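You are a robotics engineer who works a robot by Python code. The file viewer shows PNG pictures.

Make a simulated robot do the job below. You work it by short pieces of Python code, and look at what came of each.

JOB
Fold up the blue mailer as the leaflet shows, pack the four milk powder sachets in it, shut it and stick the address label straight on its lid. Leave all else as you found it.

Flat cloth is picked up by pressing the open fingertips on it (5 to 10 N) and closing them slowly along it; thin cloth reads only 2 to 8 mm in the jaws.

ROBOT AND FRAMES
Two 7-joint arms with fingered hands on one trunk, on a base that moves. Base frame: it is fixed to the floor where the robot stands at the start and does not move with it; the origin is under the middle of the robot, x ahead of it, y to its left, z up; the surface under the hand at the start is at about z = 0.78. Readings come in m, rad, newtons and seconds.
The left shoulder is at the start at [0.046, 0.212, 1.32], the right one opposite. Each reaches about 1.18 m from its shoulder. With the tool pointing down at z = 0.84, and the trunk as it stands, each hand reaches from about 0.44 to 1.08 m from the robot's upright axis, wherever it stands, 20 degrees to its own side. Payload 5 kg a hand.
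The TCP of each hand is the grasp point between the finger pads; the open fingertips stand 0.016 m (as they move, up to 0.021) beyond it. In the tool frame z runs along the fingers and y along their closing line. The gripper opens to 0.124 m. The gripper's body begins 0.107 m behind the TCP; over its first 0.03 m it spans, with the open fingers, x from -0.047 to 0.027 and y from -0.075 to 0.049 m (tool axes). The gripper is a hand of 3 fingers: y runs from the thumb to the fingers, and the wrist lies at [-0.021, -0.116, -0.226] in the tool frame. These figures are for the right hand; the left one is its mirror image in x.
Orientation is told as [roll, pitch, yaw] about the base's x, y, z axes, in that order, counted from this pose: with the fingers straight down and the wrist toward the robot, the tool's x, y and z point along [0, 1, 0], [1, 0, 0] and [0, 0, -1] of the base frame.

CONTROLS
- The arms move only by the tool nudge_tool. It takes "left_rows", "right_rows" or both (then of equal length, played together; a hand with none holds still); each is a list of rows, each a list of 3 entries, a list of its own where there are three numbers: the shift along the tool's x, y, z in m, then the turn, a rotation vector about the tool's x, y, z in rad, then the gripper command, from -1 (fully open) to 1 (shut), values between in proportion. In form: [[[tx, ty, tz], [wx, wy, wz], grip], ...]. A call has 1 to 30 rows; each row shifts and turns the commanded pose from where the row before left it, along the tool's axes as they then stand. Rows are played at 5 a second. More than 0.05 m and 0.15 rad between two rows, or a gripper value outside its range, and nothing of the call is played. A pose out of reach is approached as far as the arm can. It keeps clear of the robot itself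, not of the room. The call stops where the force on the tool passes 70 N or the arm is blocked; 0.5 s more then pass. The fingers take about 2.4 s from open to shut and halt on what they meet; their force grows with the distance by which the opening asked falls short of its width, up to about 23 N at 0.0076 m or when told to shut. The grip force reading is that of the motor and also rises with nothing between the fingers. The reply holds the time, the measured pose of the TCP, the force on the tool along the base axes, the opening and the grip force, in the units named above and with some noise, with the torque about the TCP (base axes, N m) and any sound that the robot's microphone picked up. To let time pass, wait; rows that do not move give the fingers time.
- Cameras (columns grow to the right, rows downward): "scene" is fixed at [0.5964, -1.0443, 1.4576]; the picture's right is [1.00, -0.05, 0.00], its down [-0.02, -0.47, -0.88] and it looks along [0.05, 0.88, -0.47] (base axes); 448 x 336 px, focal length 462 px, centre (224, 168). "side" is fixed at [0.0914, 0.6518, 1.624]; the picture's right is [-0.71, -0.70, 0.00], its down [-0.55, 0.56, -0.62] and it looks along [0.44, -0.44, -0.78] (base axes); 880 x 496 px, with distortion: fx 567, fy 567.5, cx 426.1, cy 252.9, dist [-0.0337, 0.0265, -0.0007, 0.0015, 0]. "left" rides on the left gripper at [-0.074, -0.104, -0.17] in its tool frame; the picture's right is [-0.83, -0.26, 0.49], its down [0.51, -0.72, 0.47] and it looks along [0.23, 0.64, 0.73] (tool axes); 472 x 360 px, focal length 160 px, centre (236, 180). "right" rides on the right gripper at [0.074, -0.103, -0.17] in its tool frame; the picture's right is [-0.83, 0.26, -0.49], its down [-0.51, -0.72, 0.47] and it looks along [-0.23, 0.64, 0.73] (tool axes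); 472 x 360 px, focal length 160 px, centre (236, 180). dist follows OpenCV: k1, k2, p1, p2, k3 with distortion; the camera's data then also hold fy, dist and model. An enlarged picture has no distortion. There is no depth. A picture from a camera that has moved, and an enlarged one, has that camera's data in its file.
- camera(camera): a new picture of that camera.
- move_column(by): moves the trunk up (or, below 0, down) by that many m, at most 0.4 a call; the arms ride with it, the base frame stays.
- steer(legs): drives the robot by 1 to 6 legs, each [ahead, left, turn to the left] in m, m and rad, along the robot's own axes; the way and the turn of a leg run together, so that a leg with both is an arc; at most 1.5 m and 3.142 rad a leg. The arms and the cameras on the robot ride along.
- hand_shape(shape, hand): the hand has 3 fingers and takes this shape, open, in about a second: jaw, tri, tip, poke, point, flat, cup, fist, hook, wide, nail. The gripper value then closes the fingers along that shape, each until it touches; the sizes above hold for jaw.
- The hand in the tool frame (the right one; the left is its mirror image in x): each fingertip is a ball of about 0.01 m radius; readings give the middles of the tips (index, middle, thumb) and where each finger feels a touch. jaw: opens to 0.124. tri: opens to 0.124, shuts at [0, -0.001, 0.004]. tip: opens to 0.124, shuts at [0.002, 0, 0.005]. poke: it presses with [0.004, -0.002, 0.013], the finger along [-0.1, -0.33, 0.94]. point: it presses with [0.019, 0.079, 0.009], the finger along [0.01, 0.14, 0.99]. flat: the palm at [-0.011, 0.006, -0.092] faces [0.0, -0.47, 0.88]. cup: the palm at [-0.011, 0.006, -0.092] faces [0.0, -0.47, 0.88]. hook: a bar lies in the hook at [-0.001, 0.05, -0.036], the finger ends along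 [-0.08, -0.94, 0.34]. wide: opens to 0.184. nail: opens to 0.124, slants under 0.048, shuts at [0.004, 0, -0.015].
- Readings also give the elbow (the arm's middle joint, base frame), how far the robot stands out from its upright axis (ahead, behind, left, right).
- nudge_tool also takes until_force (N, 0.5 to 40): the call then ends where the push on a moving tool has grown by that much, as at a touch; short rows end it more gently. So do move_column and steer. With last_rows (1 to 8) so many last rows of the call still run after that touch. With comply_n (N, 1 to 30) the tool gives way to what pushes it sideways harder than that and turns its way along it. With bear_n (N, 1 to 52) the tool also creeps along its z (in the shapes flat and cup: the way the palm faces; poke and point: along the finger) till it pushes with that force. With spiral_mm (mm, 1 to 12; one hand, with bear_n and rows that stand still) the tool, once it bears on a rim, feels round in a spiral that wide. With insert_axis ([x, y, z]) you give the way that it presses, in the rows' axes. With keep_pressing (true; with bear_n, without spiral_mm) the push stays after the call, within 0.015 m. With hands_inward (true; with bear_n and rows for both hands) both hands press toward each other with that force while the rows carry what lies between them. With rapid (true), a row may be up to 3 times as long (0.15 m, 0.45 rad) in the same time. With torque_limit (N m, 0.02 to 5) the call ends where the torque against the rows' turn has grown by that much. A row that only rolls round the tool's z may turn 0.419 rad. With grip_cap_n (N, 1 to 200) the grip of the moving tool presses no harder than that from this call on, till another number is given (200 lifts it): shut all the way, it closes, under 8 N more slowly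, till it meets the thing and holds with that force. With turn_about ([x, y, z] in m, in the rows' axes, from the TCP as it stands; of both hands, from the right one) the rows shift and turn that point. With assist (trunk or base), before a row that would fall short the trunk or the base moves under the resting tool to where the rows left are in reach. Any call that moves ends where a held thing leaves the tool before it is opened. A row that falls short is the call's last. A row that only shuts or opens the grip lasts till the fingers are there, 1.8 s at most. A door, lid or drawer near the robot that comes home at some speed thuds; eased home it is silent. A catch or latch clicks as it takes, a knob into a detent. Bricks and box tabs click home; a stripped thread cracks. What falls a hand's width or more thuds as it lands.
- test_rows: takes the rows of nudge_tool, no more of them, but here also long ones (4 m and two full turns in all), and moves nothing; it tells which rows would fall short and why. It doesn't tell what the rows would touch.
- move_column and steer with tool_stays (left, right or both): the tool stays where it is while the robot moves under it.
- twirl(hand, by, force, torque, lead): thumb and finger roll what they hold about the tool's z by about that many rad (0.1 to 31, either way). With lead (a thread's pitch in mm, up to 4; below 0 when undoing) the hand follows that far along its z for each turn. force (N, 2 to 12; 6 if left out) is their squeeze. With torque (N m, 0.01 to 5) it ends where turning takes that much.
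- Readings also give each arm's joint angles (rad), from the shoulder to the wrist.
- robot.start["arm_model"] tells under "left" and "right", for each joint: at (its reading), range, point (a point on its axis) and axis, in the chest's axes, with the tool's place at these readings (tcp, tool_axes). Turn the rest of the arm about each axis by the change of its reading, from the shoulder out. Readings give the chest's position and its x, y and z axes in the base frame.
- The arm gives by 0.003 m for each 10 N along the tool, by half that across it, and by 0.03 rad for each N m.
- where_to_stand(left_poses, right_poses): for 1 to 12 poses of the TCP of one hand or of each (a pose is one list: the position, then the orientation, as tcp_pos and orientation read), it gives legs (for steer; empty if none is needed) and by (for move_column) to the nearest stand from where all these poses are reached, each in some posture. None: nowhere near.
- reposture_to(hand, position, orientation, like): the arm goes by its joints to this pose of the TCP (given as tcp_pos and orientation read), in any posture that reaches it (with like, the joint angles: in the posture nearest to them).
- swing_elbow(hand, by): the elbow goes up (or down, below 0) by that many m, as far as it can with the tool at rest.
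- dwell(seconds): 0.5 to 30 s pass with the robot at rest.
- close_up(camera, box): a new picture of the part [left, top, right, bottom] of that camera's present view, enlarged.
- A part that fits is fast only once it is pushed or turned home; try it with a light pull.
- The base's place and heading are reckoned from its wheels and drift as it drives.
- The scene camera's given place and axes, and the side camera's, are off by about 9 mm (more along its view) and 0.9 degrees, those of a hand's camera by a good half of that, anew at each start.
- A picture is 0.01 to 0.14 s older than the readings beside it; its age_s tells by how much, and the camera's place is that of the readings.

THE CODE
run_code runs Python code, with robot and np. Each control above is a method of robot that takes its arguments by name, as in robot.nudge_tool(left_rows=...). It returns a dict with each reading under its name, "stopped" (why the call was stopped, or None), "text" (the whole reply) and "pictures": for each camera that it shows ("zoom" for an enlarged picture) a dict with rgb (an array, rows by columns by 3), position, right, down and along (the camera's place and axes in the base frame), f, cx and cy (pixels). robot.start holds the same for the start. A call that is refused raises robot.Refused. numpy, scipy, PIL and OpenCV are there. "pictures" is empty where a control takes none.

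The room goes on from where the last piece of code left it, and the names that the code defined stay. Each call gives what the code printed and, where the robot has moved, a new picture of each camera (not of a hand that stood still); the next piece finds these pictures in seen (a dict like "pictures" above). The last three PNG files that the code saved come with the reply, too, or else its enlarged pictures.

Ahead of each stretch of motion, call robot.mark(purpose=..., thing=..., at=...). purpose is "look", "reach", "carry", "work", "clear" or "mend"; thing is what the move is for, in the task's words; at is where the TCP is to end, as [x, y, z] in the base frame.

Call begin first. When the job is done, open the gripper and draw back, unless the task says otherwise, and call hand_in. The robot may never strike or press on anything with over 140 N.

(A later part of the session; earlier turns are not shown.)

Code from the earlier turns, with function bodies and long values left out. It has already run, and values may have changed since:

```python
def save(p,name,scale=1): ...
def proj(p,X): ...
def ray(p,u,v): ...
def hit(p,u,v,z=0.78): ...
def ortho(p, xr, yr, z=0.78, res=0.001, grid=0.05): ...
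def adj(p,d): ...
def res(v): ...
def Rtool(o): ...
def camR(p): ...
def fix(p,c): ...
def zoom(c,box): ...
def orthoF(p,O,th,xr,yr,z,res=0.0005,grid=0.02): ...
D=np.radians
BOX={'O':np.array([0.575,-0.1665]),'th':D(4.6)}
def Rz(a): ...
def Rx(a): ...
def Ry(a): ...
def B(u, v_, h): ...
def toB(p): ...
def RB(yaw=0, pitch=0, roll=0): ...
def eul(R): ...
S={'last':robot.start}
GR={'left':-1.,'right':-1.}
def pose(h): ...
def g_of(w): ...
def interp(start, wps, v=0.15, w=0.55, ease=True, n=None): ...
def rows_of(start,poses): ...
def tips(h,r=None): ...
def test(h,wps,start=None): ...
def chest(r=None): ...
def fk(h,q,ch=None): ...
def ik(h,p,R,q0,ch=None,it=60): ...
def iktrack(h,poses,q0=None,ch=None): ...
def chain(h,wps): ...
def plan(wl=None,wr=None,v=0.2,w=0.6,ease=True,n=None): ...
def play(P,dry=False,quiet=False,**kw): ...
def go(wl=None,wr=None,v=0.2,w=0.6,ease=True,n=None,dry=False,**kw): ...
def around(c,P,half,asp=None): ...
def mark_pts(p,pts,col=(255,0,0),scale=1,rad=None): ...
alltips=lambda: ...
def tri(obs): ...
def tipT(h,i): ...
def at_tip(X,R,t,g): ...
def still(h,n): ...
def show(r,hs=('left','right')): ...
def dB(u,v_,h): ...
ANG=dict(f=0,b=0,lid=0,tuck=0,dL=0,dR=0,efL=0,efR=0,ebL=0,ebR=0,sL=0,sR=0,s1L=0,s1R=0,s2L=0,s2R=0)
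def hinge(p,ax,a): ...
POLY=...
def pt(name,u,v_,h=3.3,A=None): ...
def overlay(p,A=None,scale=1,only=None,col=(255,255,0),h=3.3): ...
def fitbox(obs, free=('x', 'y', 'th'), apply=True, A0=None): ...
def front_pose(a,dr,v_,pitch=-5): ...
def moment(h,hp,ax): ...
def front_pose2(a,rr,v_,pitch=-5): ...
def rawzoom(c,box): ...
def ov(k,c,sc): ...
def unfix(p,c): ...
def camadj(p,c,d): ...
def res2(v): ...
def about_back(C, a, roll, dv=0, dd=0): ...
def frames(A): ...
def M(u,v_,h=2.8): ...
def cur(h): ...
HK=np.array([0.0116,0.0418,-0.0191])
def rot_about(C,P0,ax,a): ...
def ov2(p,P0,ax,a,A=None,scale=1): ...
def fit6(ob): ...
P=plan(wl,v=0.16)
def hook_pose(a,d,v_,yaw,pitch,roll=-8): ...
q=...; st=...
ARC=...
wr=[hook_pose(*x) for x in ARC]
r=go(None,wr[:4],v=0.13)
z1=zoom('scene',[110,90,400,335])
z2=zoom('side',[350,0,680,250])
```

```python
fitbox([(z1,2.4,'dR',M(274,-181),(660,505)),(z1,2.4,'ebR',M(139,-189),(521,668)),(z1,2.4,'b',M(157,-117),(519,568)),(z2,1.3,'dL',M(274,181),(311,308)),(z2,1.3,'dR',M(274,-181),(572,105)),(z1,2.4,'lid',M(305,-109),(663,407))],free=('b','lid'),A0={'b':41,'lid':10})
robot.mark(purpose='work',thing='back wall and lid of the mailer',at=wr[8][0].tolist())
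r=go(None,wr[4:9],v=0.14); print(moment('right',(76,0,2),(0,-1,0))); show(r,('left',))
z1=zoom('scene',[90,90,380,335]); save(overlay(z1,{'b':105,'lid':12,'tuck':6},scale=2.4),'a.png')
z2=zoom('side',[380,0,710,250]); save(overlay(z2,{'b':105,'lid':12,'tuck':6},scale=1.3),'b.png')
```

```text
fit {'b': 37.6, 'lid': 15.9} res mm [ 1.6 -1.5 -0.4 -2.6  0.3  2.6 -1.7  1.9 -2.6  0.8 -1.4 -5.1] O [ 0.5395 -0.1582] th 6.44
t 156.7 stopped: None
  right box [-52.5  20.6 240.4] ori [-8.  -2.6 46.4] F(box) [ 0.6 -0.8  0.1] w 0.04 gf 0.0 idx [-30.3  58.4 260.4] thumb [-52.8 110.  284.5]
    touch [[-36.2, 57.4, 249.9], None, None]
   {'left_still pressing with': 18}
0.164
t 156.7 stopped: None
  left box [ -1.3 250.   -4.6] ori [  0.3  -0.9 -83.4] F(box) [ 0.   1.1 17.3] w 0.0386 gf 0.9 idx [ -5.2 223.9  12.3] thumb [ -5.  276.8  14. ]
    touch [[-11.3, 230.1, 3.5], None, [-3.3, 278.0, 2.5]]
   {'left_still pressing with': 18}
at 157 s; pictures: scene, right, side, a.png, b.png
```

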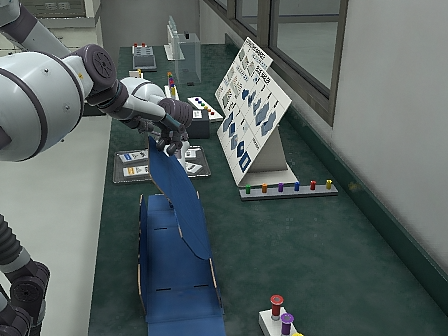

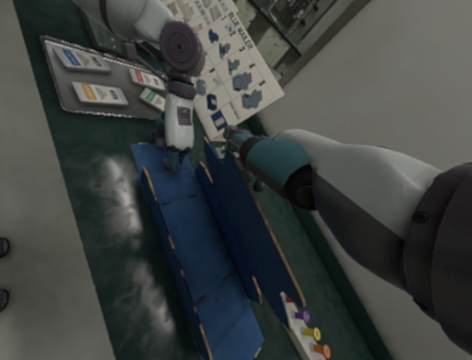

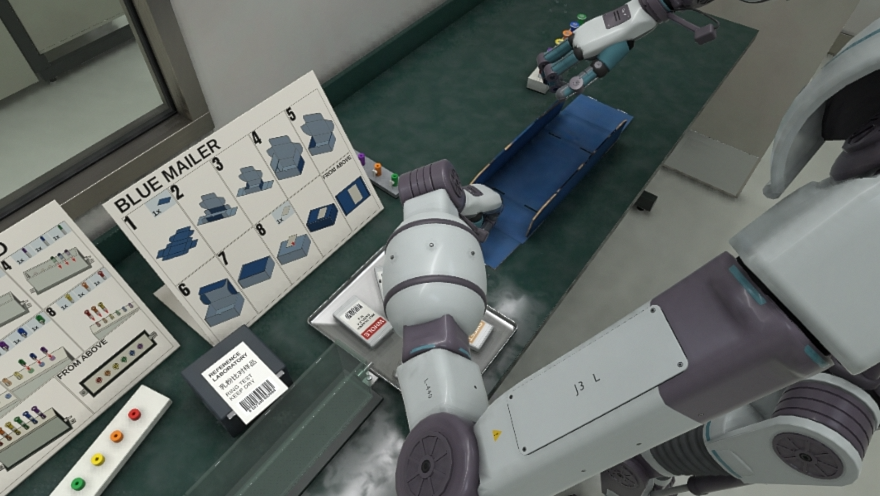

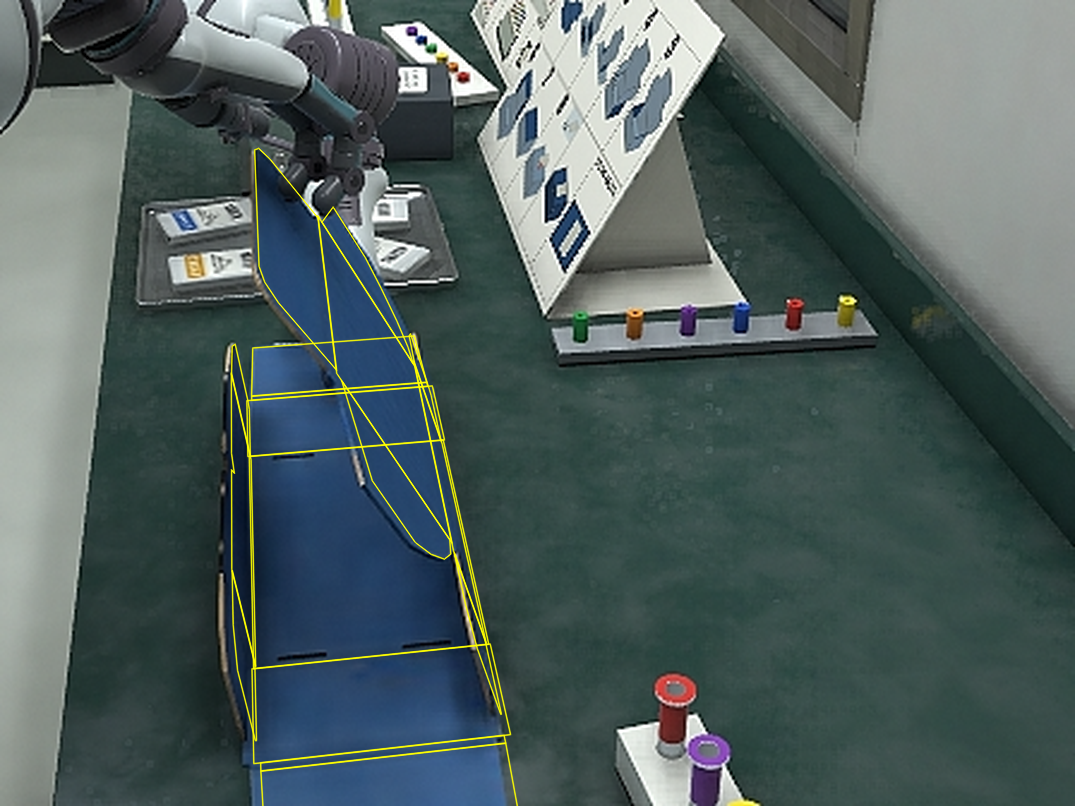

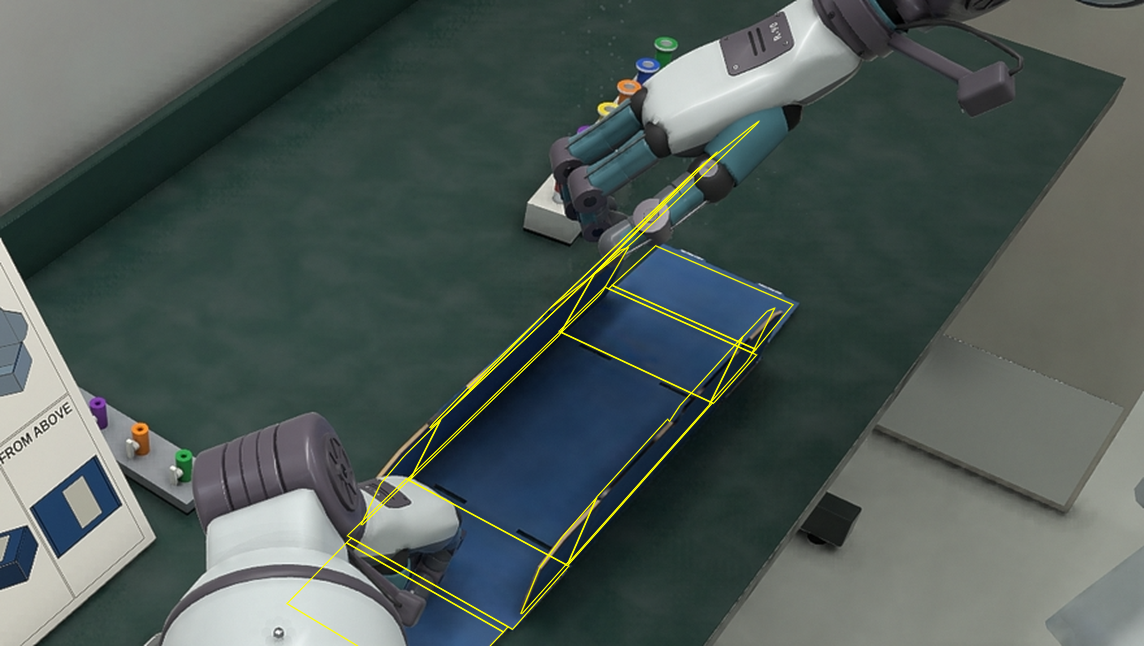

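```python
fitbox([(z1,2.4,'dR',M(274,-181,1.5),(347,410)),(z1,2.4,'dR',M(223,-181,1.5),(362,485)),(z1,2.4,'b',M(157,-117,1.5),(456,555)),(z1,2.4,'floor',M(-40,-114),(302,656)),(z1,2.4,'floor',M(41,-114),(427,644)),(z1,2.4,'floor',M(-40,114),(293,456)),(z2,1.3,'s2R',M(-71,-287),(799,303)),(z2,1.3,'s2R',M(71,-287),(661,244)),(z2,1.3,'floor',M(41,114),(451,494))],free=('x','y','th','b','lid'),A0={'b':104,'lid':14})
wr2=[hook_pose(126,276,57,48,0),hook_pose(134,275,55,53,0),hook_pose(141,275,55,55,0)]
robot.mark(purpose='work',thing='back wall and lid of the mailer',at=wr2[-1][0].tolist())
r=go(None,wr2,v=0.1); print(moment('right',(76,0,2),(0,-1,0))); show(r,('left',))
z1=zoom('scene',[50,90,340,335]); save(overlay(z1,{'b':130,'lid':14,'tuck':4},scale=2.4),'a.png')
z2=zoom('side',[400,20,730,270]); save(overlay(z2,{'b':130,'lid':14,'tuck':4},scale=1.3),'b.png')
```

```text
fit {'x': -6.6, 'y': 9.1, 'th': -1.1, 'b': 107.6, 'lid': 6.0} res mm [  8.3  32.2  22.1  26.9 -12.7  -7.3  -3.5  -6.1  -4.2  -5.5  -1.5  -5.
  -0.6  11.5   0.2  10.   -6.1   6.7] O [ 0.533  -0.1491] th 5.3
t 159.0 stopped: None
  right box [-142.3   12.1  168.1] ori [-8.1  0.3 60.2] F(box) [0.7 0.8 0.7] w 0.04 gf 0.0 idx [-130.    54.3  186.3] thumb [-164.6  100.1  209. ]
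    touch [[-135.5, 51.6, 175.2], None, None]
   {'left_still pressing with': 18}
0.266
t 159.0 stopped: None
  left box [ -0.6 240.3  -4.6] ori [  0.3  -0.9 -83.4] F(box) [-0.3  1.1 18. ] w 0.0384 gf 0.4 idx [ -4.  214.1  12.3] thumb [ -4.8 267.   14. ]
    touch [[-9.5, 220.2, 4.2], None, [-3.6, 269.5, 3.0]]
   {'left_still pressing with': 18}
at 159 s; pictures: scene, right, side, a.png, b.png
```

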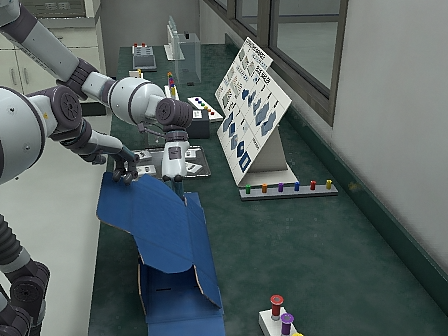

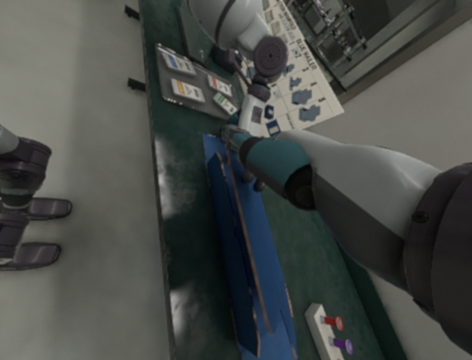

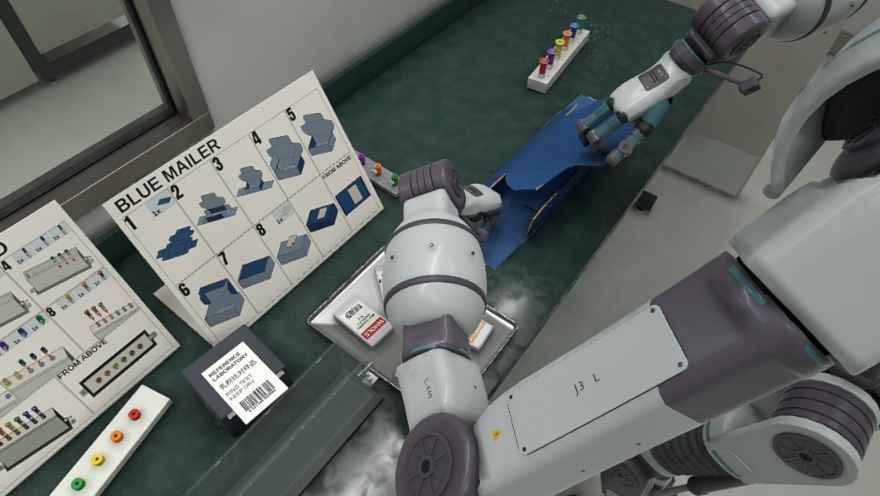

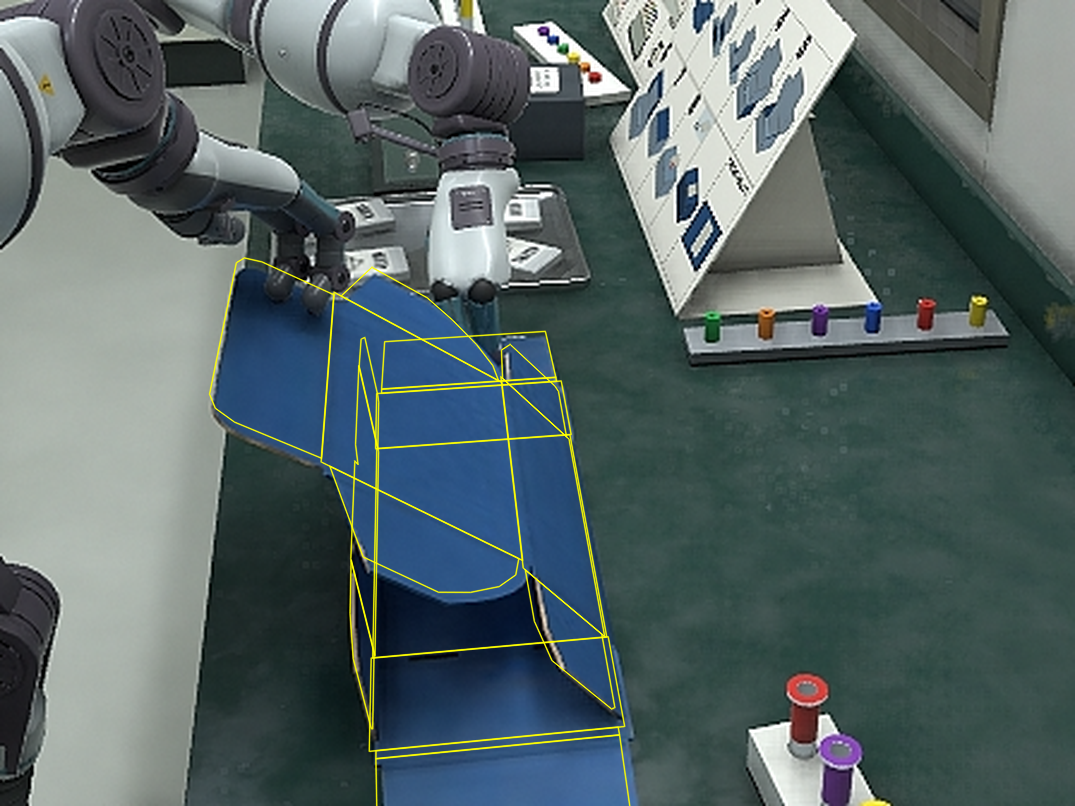

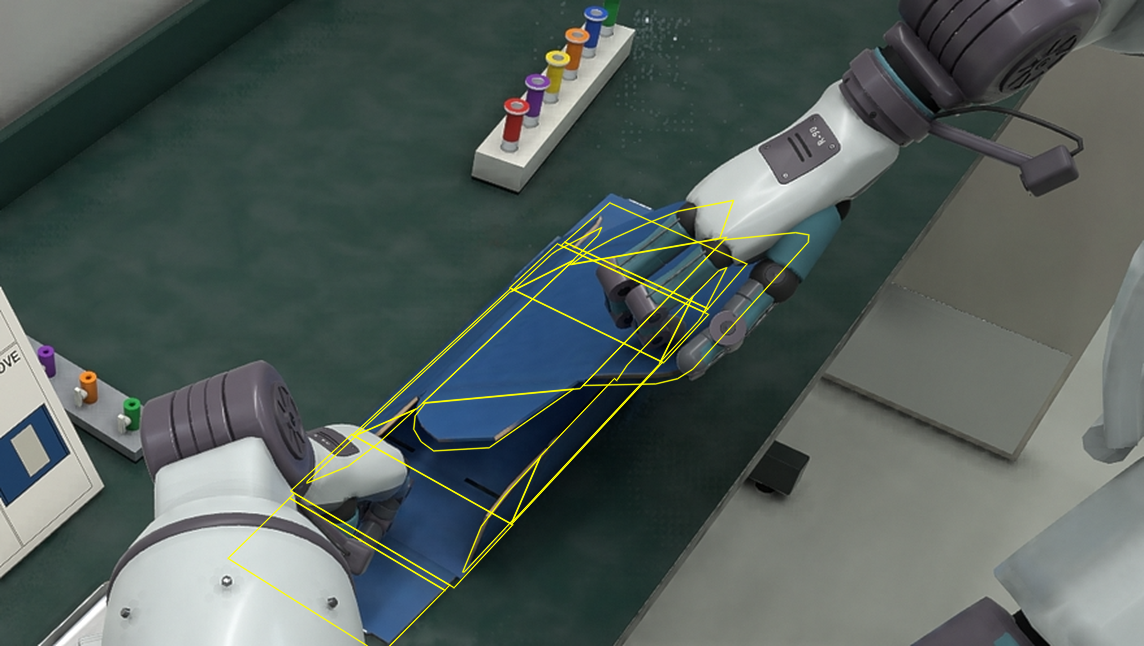

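```python
_fit=fitbox
def fitbox(obs,free=('x','y','th'),A0=None,tol=3.0):
    O0=BOX['O'].copy(); t0=BOX['th']; a0=dict(ANG)
    a=_fit(obs,free,True,A0); T=frames(a)
    e=[np.linalg.norm(proj(p,B(*(T[n]@np.r_[X,1.])[:3]))-np.array(uv)/sc_)*((B(*(T[n]@np.r_[X,1.])[:3])-p['position'])@p['along'])/p['f']*1000 for p,sc_,n,X,uv in obs]
    if np.sqrt(np.mean(np.square(e)))>tol: BOX['O']=O0; BOX['th']=t0; ANG.update(a0); print('NOT APPLIED')
fitbox([(z1,2.4,'dR',M(274,-181,1.5),(364,567)),(z1,2.4,'dR',M(223,-181,1.5),(443,602)),(z1,2.4,'ebR',M(139,-189,1.5),(562,668)),(z1,2.4,'floor',M(-40,-114),(434,656)),(z1,2.4,'sR',M(77,-201.5),(633,738)),(z2,1.3,'s2R',M(71,-287),(611,194)),(z2,1.3,'floor',M(-40,114),(481,488)),(z2,1.3,'dL',M(274,181,1.5),(495,437))],free=('x','y','th','b','lid'),A0={'b':128,'lid':14})
```

```text
fit {'x': 3.8, 'y': -10.1, 'th': 0.2, 'b': 130.2, 'lid': 14.9} res mm [ 2.   0.9  0.9  0.4 -0.7  1.2 -0.2  0.8 -0.5  0.1  0.2  2.2 -0.3  0.7
 -0.3  0.8] O [ 0.5368 -0.1592] th 5.47
at 159 s; pictures: none, as the robot has not moved
```

```python
wr=[hook_pose(124,277,54,47,0),hook_pose(106,283,50,34,-2),hook_pose(92,293,45,22,-3),hook_pose(84,308,40,14,-3),hook_pose(84,340,30,10,-3)]
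robot.mark(purpose='clear',thing='lid of the mailer',at=wr[-1][0].tolist())
r=go(None,wr,v=0.16); show(r,('left',))
z1=zoom('scene',[90,90,380,335]); save(overlay(z1,{'b':85,'lid':3,'tuck':0},scale=2.4),'a.png')
z2=zoom('side',[380,0,710,250]); save(overlay(z2,{'b':85,'lid':3,'tuck':0},scale=1.3),'b.png')
```

```text
t 161.9 stopped: None
  right box [ 84.9   8.4 318.6] ori [-7.7 -2.7 15.8] F(box) [0.6 0.1 0.1] w 0.0398 gf 0.1 idx [123.2  30.1 338.9] thumb [128.7  86.  363.1]
   {'left_still pressing with': 18}
t 161.9 stopped: None
  left box [ -2.7 250.6  -4.7] ori [  0.3  -0.9 -83.4] F(box) [-0.4  1.5 18.1] w 0.0386 gf 0.4 idx [ -6.2 224.4  12.2] thumb [ -6.8 277.3  13.9]
    touch [[-12.2, 229.9, 3.8], None, [-5.5, 278.5, 2.6]]
   {'left_still pressing with': 18}
at 162 s; pictures: scene, right, side, a.png, b.png
```

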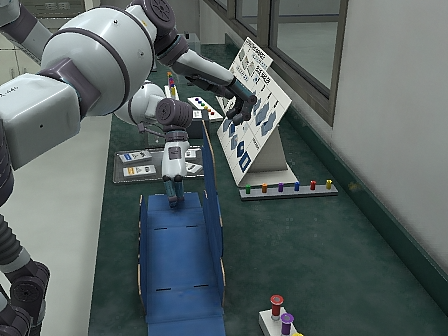

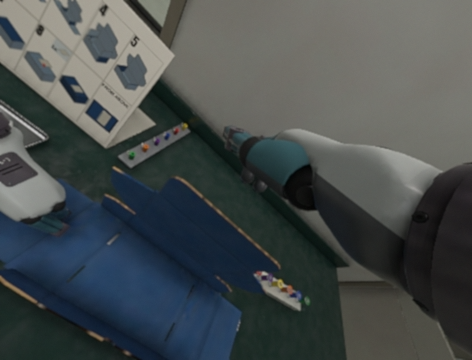

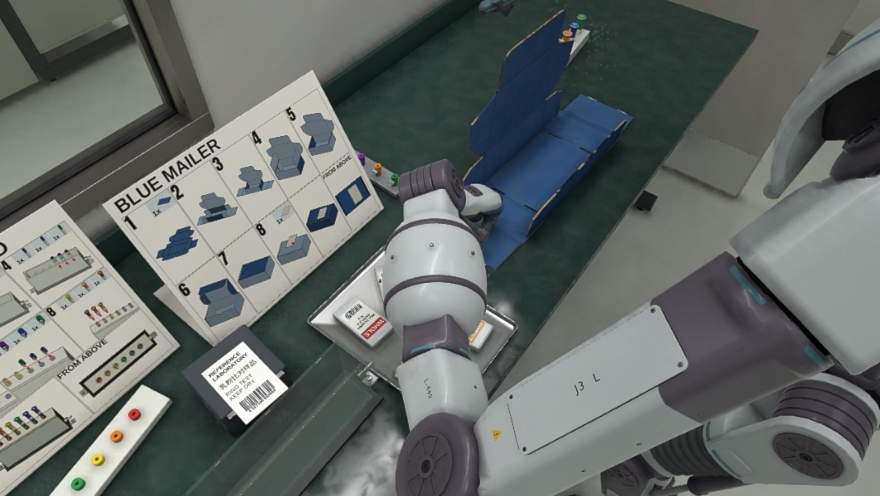

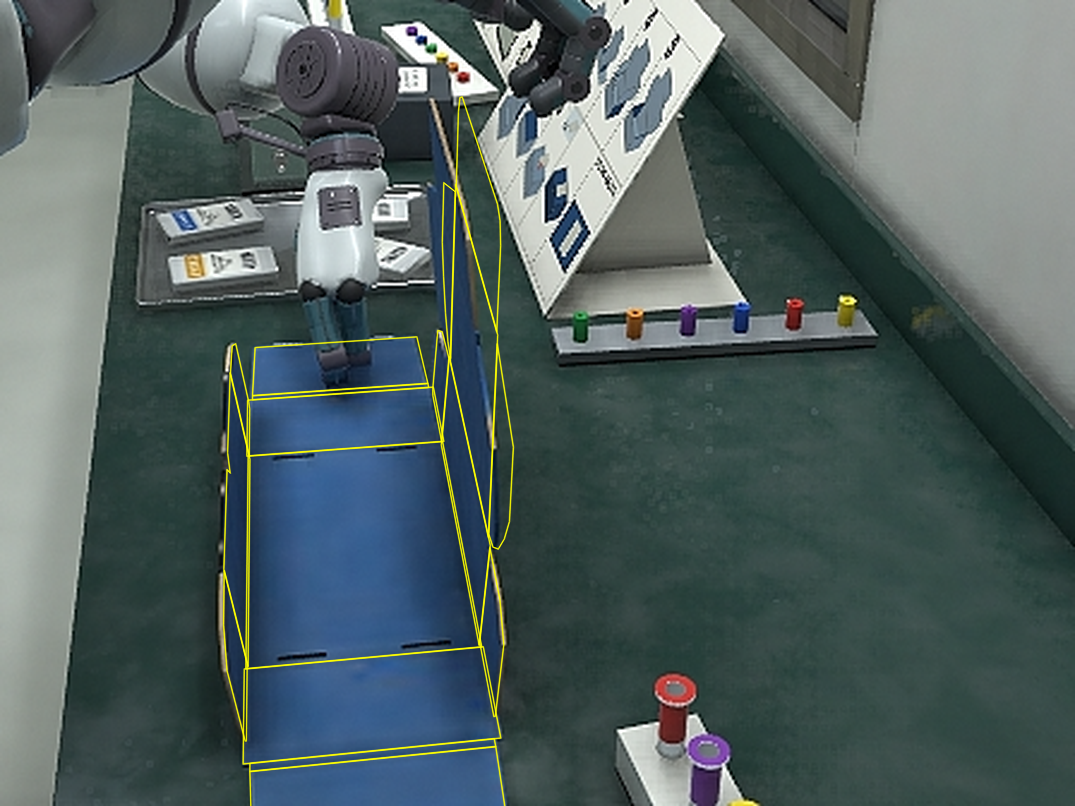

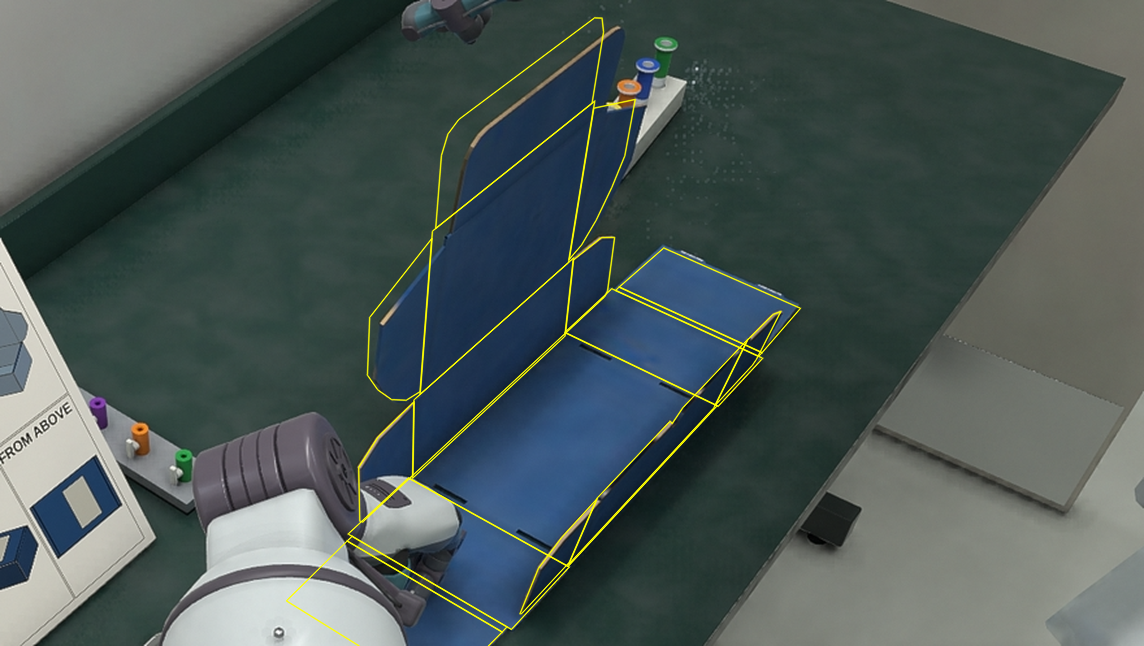

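```python
ANG['b']=85; ANG['lid']=7; ANG['tuck']=1
print(ANG, BOX)
p1=zoom('scene',[90,60,380,335]); p2=zoom('side',[380,0,710,250])
save(overlay(p1,ANG,2.2),'a.png',1); save(overlay(p2,ANG,1.3),'b.png',1)
```

```text
{'f': np.float64(83.36510919170557), 'b': 85, 'lid': 7, 'tuck': 1, 'dL': 0, 'dR': 0, 'efL': 0, 'efR': 0, 'ebL': 0, 'ebR': 0, 'sL': 0, 'sR': 0, 's1L': 0, 's1R': 0, 's2L': 0, 's2R': 0} {'O': array([ 0.53678011, -0.15918012]), 'th': np.float64(0.09544014383213256)}
at 162 s; pictures: a.png, b.png
```

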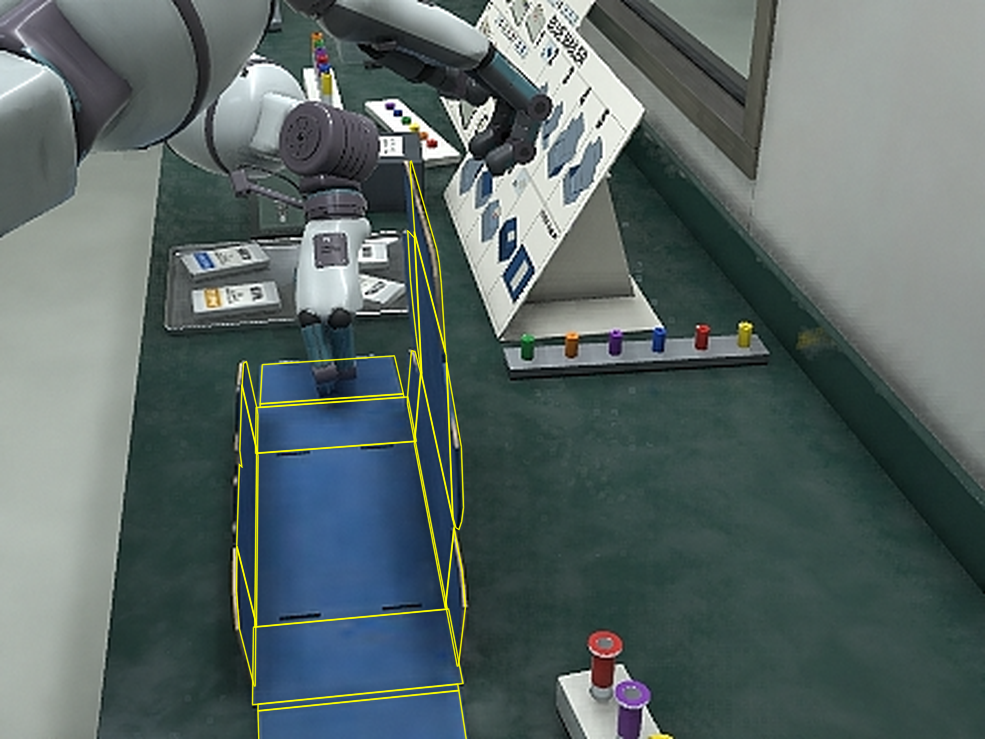

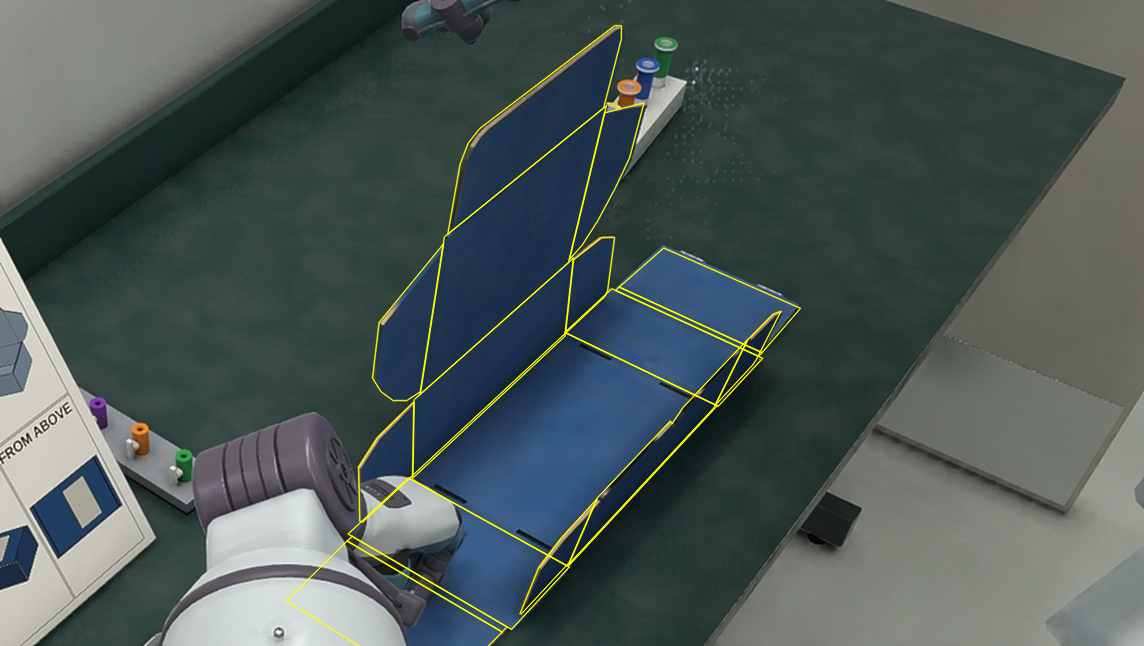

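```python
robot.mark(purpose="reach", thing="the mailer's two right ears", at=B(0,-169,35).tolist())
r=robot.hand_shape(shape='wide',hand='right'); GR['right']=-1; show(r)
print(np.array(r['right_fingertips'])*1000, r['right_width'])
print({k:v for k,v in r.items() if 'elbow' in k or 'joint' in k})
RE=RB(0,0,55)
W=[(B(45,-150,325),RB(5,0,25),-1),(B(5,-245,230),RB(0,0,48),-1),(B(0,-235,90),RE,-1),(B(0,-160,30),RE,-1)]
go(wr=W,dry=True)
```

```text
t 162.8 stopped: None
  left box [ -2.6 250.5  -4.7] ori [  0.3  -0.8 -83.4] F(box) [ 0.1  1.3 19.8] w 0.0386 gf 0.7 idx [ -6.1 224.2  12.1] thumb [ -5.8 279.4  13.5]
    touch [[-12.0, 230.2, 3.8], None, [-5.5, 278.7, 2.9]]
  right box [ 84.4   8.4 318.8] ori [-7.8 -2.7 15.9] F(box) [-0.5  0.2 -0.1] w 0.1533 gf 0.0 idx [178.8  37.7 340.3] thumb [-14.2  -0.7 327.3]
   {'left_still pressing with': 18}
[[  9.4  99.  -18.3]
 [-16.7  98.9 -16.4]
 [  7.  -98.1 -14.2]] 0.1533
{'left_joint angles': [0.571, 0.702, -0.803, 1.831, 1.204, -1.084, -0.798], 'left_elbow': [0.1853, 0.5009, 1.0183], 'right_joint angles': [1.319, 0.897, -1.166, 2.199, 0.752, -1.443, 0.885], 'right_elbow': [0.3176, -0.5603, 1.2368]}
rows 17 ['every row is in reach', 'right fingertips at the last pose, as now bent (base frame): [[0.655, -0.318, 0.827], [0.656, -0.332, 0.806], [0.452, -0.339, 0.821]]']
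at 163 s; pictures: scene, right, side
```

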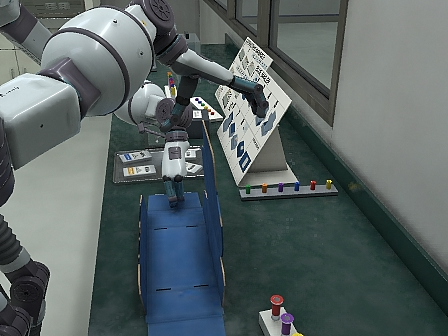

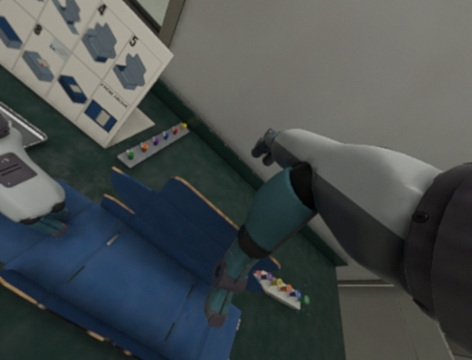

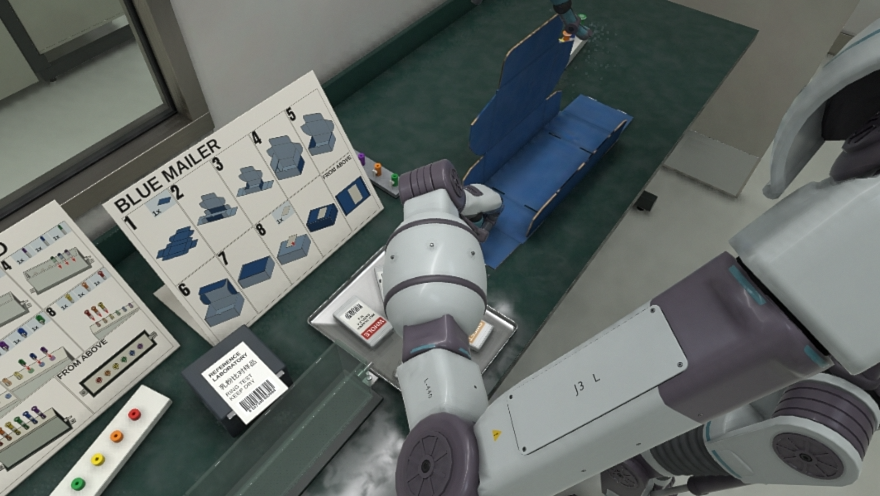

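```python
W=[(B(45,-150,325),RB(5,0,25),-1),(B(5,-245,230),RB(0,0,48),-1),(B(0,-225,85),RE,-1),(B(0,-160,28),RE,-1)]
r=go(wr=W,v=0.22)
print(np.array(r['right_fingertips'])*1000, r['right_width'], r['right_elbow'], r['right_joint angles'])
p1=zoom('scene',[90,160,323,335]); p2=zoom('side',[490,40,690,200])
save(overlay(p1,ANG,2.0),'a.png',1); save(overlay(p2,ANG,1.2),'b.png',1)
```

```text
t 166.7 stopped: None
  right box [   1.8 -161.4   28.6] ori [55.1  0.2  5.8] F(box) [ 0.4 -6.3  4.5] w 0.184 gf 0.0 idx [ 102.9 -171.4   46.2] thumb [-102.3 -179.1   39.8]
    touch [None, None, [-79.4, -178.1, 46.0]]
   {'left_still pressing with': 18}
[[   8.7  100.9  -18.9]
 [ -16.1  101.6  -18.6]
 [  -0.9 -104.3  -20.2]] 0.184 [0.084, -0.6274, 1.1324] [0.36, 1.096, -0.716, 1.569, 2.449, -0.527, -0.501]
at 167 s; pictures: scene, right, side, a.png, b.png
```

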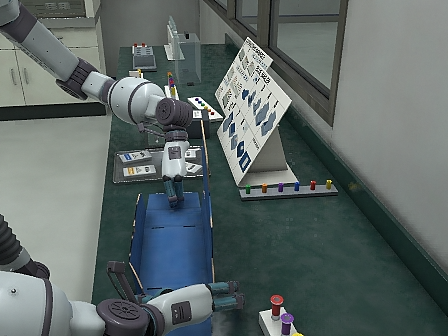

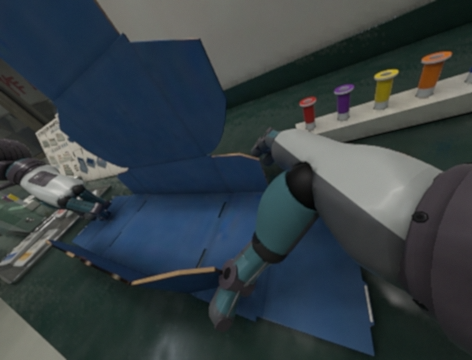

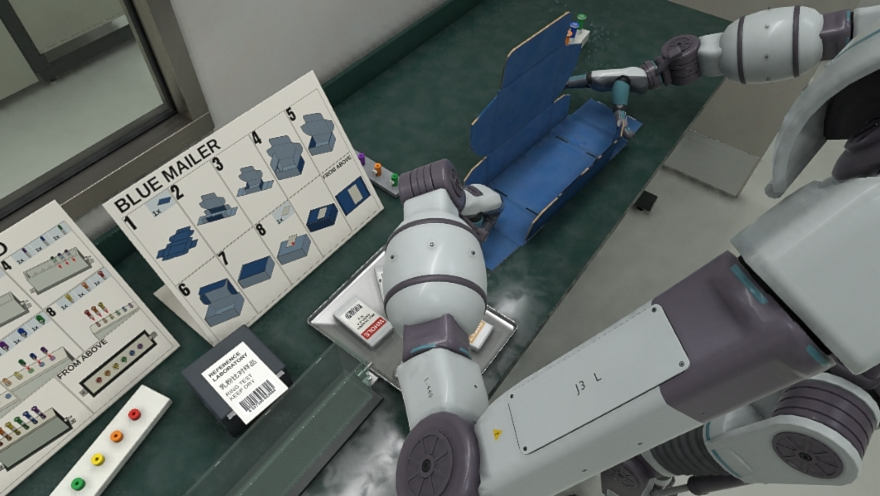

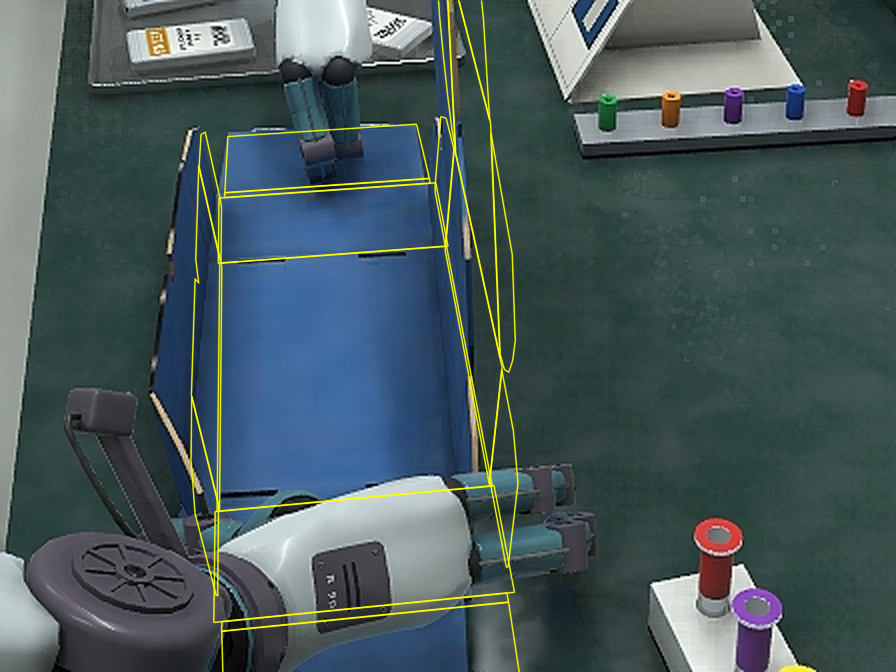

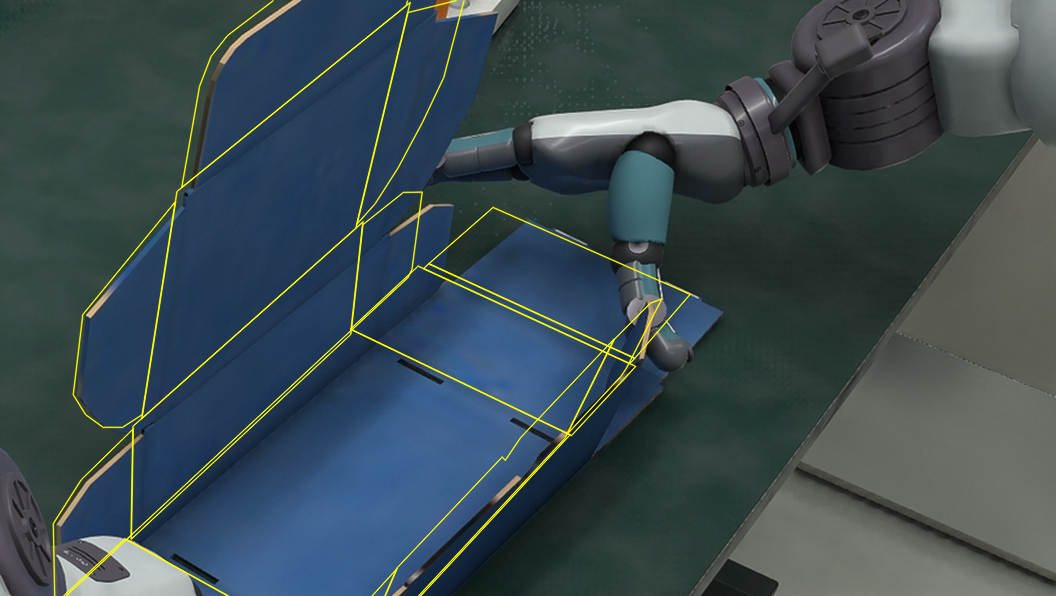

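```python
p1=zoom('scene',[90,160,323,335]); p2=zoom('side',[440,60,700,280]); 
p3=zoom('right',[110,110,330,340])
save(p1,'a.png',2.4); save(p2,'b.png',1.4); save(p3,'c.png',2.2)
print(p1['rgb'].shape,p2['rgb'].shape,p3['rgb'].shape)
print(POLY)
```

```text
(336, 448, 3) (497, 880, 3) (360, 472, 3)
{'floor': [(-76.38, -120.6), (-76.38, 120.6), (76.38, 120.6), (76.38, -120.6)], 'f': [(-76.38, -117.585), (-156.77999999999997, -117.585), (-156.77999999999997, -10.049999999999999), (-146.73, 0.0), (-156.77999999999997, 10.049999999999999), (-156.77999999999997, 117.585), (-76.38, 117.585)], 'b': [(76.38, -117.585), (157.785, -117.585), (157.785, 117.585), (76.38, 117.585)], 'lid': [(157.785, -109.54499999999999), (306.525, -109.54499999999999), (306.525, 109.54499999999999), (157.785, 109.54499999999999)], 'tuck': [(306.525, -105.52499999999999), (363.80999999999995, -105.52499999999999), (376.87499999999994, -99.49499999999999), (381.9, -87.43499999999999), (381.9, 87.43499999999999), (376.87499999999994, 99.49499999999999), (363.80999999999995, 105.52499999999999), (306.525, 105.52499999999999)], 'efL': [(-79.395, 117.585), (-79.395, 185.92499999999998), (-83.41499999999999, 189.945), (-139.695, 189.945), (-152.76, 164.82), (-155.77499999999998, 117.585)], 'ebL': [(79.395, 117.585), (79.395, 185.92499999999998), (83.41499999999999, 189.945), (139.695, 189.945), (152.76, 164.82), (155.77499999999998, 117.585)], 'dL': [(160.79999999999998, 109.54499999999999), (164.82, 128.64), (178.89, 148.73999999999998), (200.99999999999997, 167.83499999999998), (224.11499999999998, 181.90499999999997), (275.36999999999995, 181.90499999999997), (300.49499999999995, 109.54499999999999)], 'sL': [(-77.38499999999999, 120.6), (-77.38499999999999, 202.50749999999996), (77.38499999999999, 202.50749999999996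), (77.38499999999999, 120.6)], 's1L': [(-73.365, 202.50749999999996), (-73.365, 209.03999999999996), (73.365, 209.03999999999996), (73.365, 202.50749999999996)], 's2L': [(-73.365, 209.03999999999996), (-71.35499999999999, 288.43499999999995), (71.35499999999999, 288.43499999999995), (73.365, 209.03999999999996)], 'efR': [(-79.395, -117.585), (-79.395, -185.92499999999998), (-83.41499999999999, -189.945), (-139.695, -189.945), (-152.76, -164.82), (-155.77499999999998, -117.585)], 'ebR': [(79.395, -117.585), (79.395, -185.92499999999998), (83.41499999999999, -189.945), (139.695, -189.945), (152.76, -164.82), (155.77499999999998, -117.585)], 'dR': [(160.79999999999998, -109.54499999999999), (164.82, -128.64), (178.89, -148.73999999999998), (200.99999999999997, -167.83499999999998), (224.11499999999998, -181.90499999999997), (275.36999999999995, -181.90499999999997), (300.49499999999995, -109.54499999999999)], 'sR': [(-77.38499999999999, -120.6), (-77.38499999999999, -202.50749999999996), (77.38499999999999, -202.50749999999996), (77.38499999999999, -120.6)], 's1R': [(-73.365, -202.50749999999996), (-73.365, -209.03999999999996), (73.365, -209.03999999999996), (73.365, -202.50749999999996)], 's2R': [(-73.365, -209.03999999999996), (-71.35499999999999, -288.43499999999995), (71.35499999999999, -288.43499999999995), (73.365, -209.03999999999996)]}
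at 167 s; pictures: a.png, b.png, c.png
```

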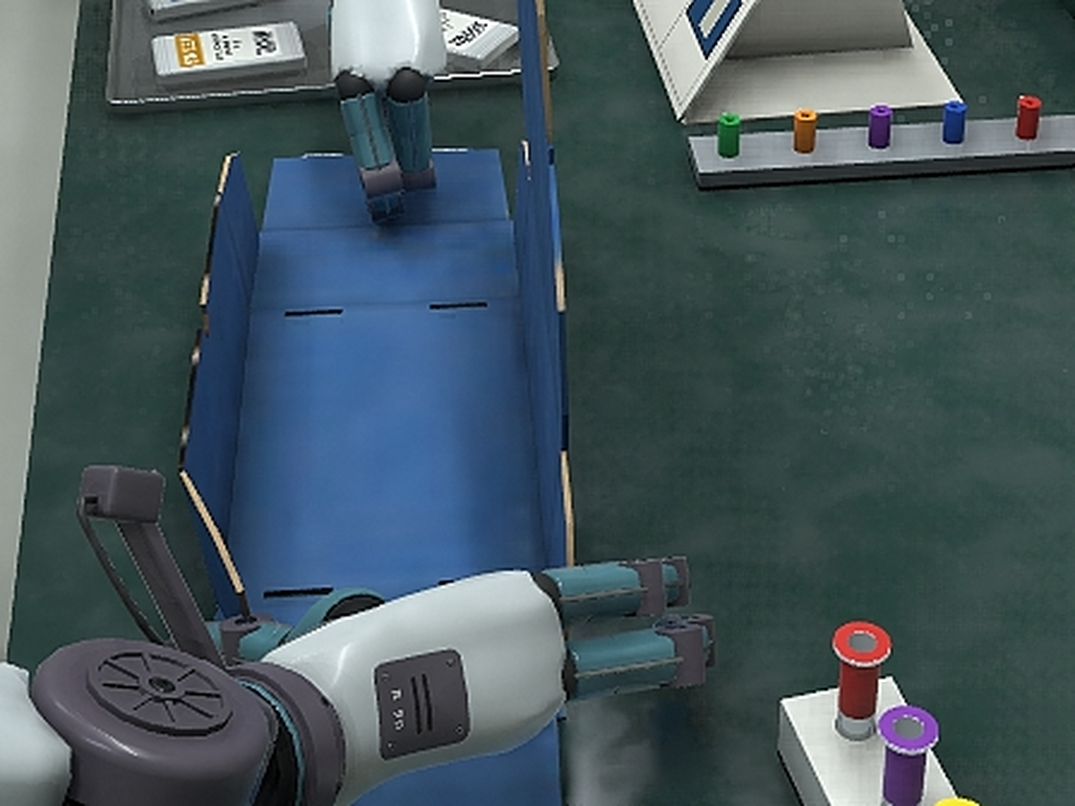

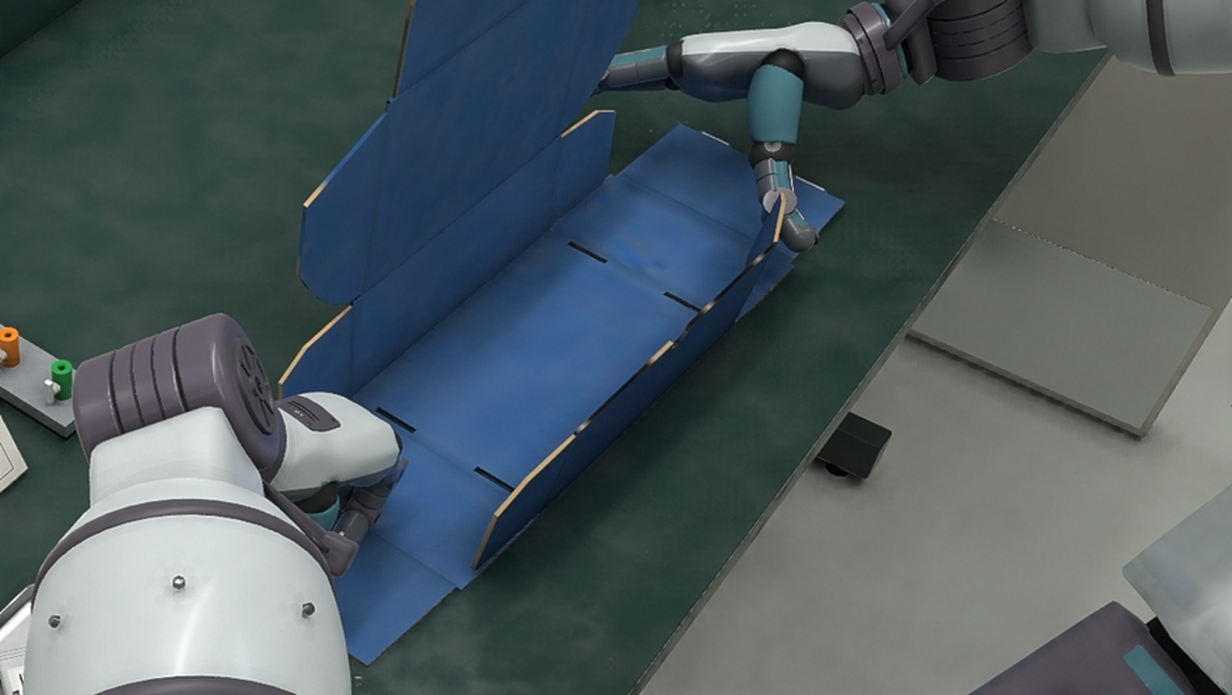

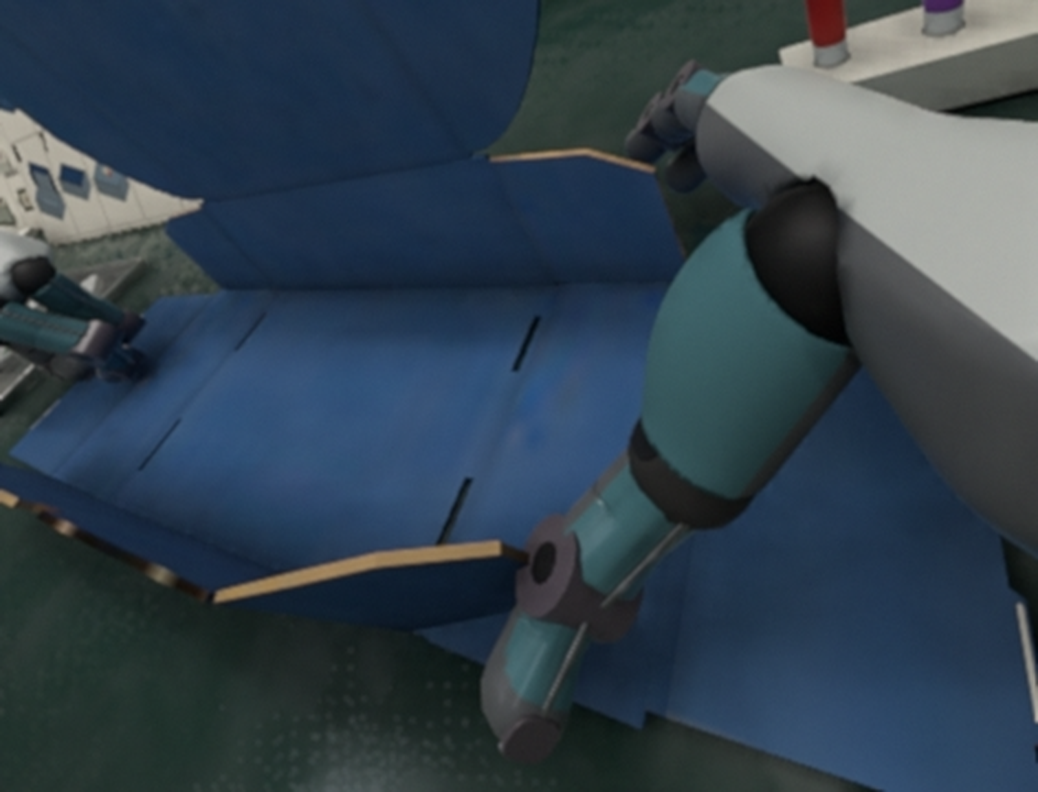

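```python
obs=[(p2,1.4,'floor',M(40,114),(395.5,419.5)),(p2,1.4,'floor',M(-40,114),(494,479.5)),(p2,1.4,'floor',M(40,-114),(588,252)),(p2,1.4,'floor',M(-40,-114),(683,302.5)),
(p2,1.4,'s2R',M(71,-287),(681,124)),(p2,1.4,'s2R',M(-71,-287),(845,203)),(p2,1.4,'s2L',M(-71,287),(366,665)),
(p1,2.4,'floor',M(-40,114),(314,312.5)),(p1,2.4,'floor',M(40,114),(458.5,305.5)),(p1,2.4,'floor',M(-40,-114),(298,593)),
(p1,2.4,'f',M(-156,-117,1.6),(183,472)),(p1,2.4,'efR',M(-139,-189,1.6),(241,593)),(p2,1.4,'efR',M(-139,-189,1.6),(784,196)),(p2,1.4,'efL',M(-139,189,1.6),(495,515)),(p2,1.4,'ebR',M(139,-189,1.6),(614,112)),(p2,1.4,'ebL',M(139,189,1.6),(281,383))]
fitbox(obs,free=('x','y','th','f','b','efR'),A0={'efR':20})
print(BOX,ANG); show(S['last'])
save(overlay(p1,ANG,2.0),'a.png',1); save(overlay(p2,ANG,1.2),'b.png',1)
```

```text
fit {'x': -12.8, 'y': 1.3, 'th': -2.8, 'f': 83.5, 'b': 86.2, 'efR': 20.7} res mm [-0.2  0.4  0.3  0.5  0.   0.4  0.7  0.4 -1.2  1.6  0.1  1.8  0.3  0.6
  1.   0.7  0.7  0.8  0.7  0.7  0.6 -1.8 -0.9  0.2 -0.2 -2.2  1.   0.1
  0.9 -1.3 -0.2 -0.5] O [ 0.524  -0.1579] th 2.7
{'O': array([ 0.52395017, -0.15785987]), 'th': np.float64(0.04705007220607953)} {'f': np.float64(83.46172151931309), 'b': np.float64(86.20664709050259), 'lid': 7, 'tuck': 1, 'dL': 0, 'dR': 0, 'efL': 0, 'efR': np.float64(20.67328376844931), 'ebL': 0, 'ebR': 0, 'sL': 0, 'sR': 0, 's1L': 0, 's1R': 0, 's2L': 0, 's2R': 0}
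t 166.7 stopped: None
  left box [ -2.3 248.9  -4.7] ori [  0.6  -0.9 -83.5] F(box) [-0.7  5.1 20.1] w 0.0393 gf 0.6 idx [ -4.7 222.6  12.2] thumb [ -6.9 278.1  12.9]
    touch [[-10.8, 229.2, 2.6], None, [-6.0, 277.8, 3.2]]
  right box [  22.4 -163.1   28.6] ori [55.1  0.2  5.8] F(box) [ 0.7 -6.2  4.5] w 0.184 gf 0.0 idx [ 123.8 -168.1   46.2] thumb [ -80.8 -185.7   39.8]
    touch [None, None, [-57.9, -183.7, 46.0]]
   {'left_still pressing with': 18}
at 167 s; pictures: a.png, b.png
```

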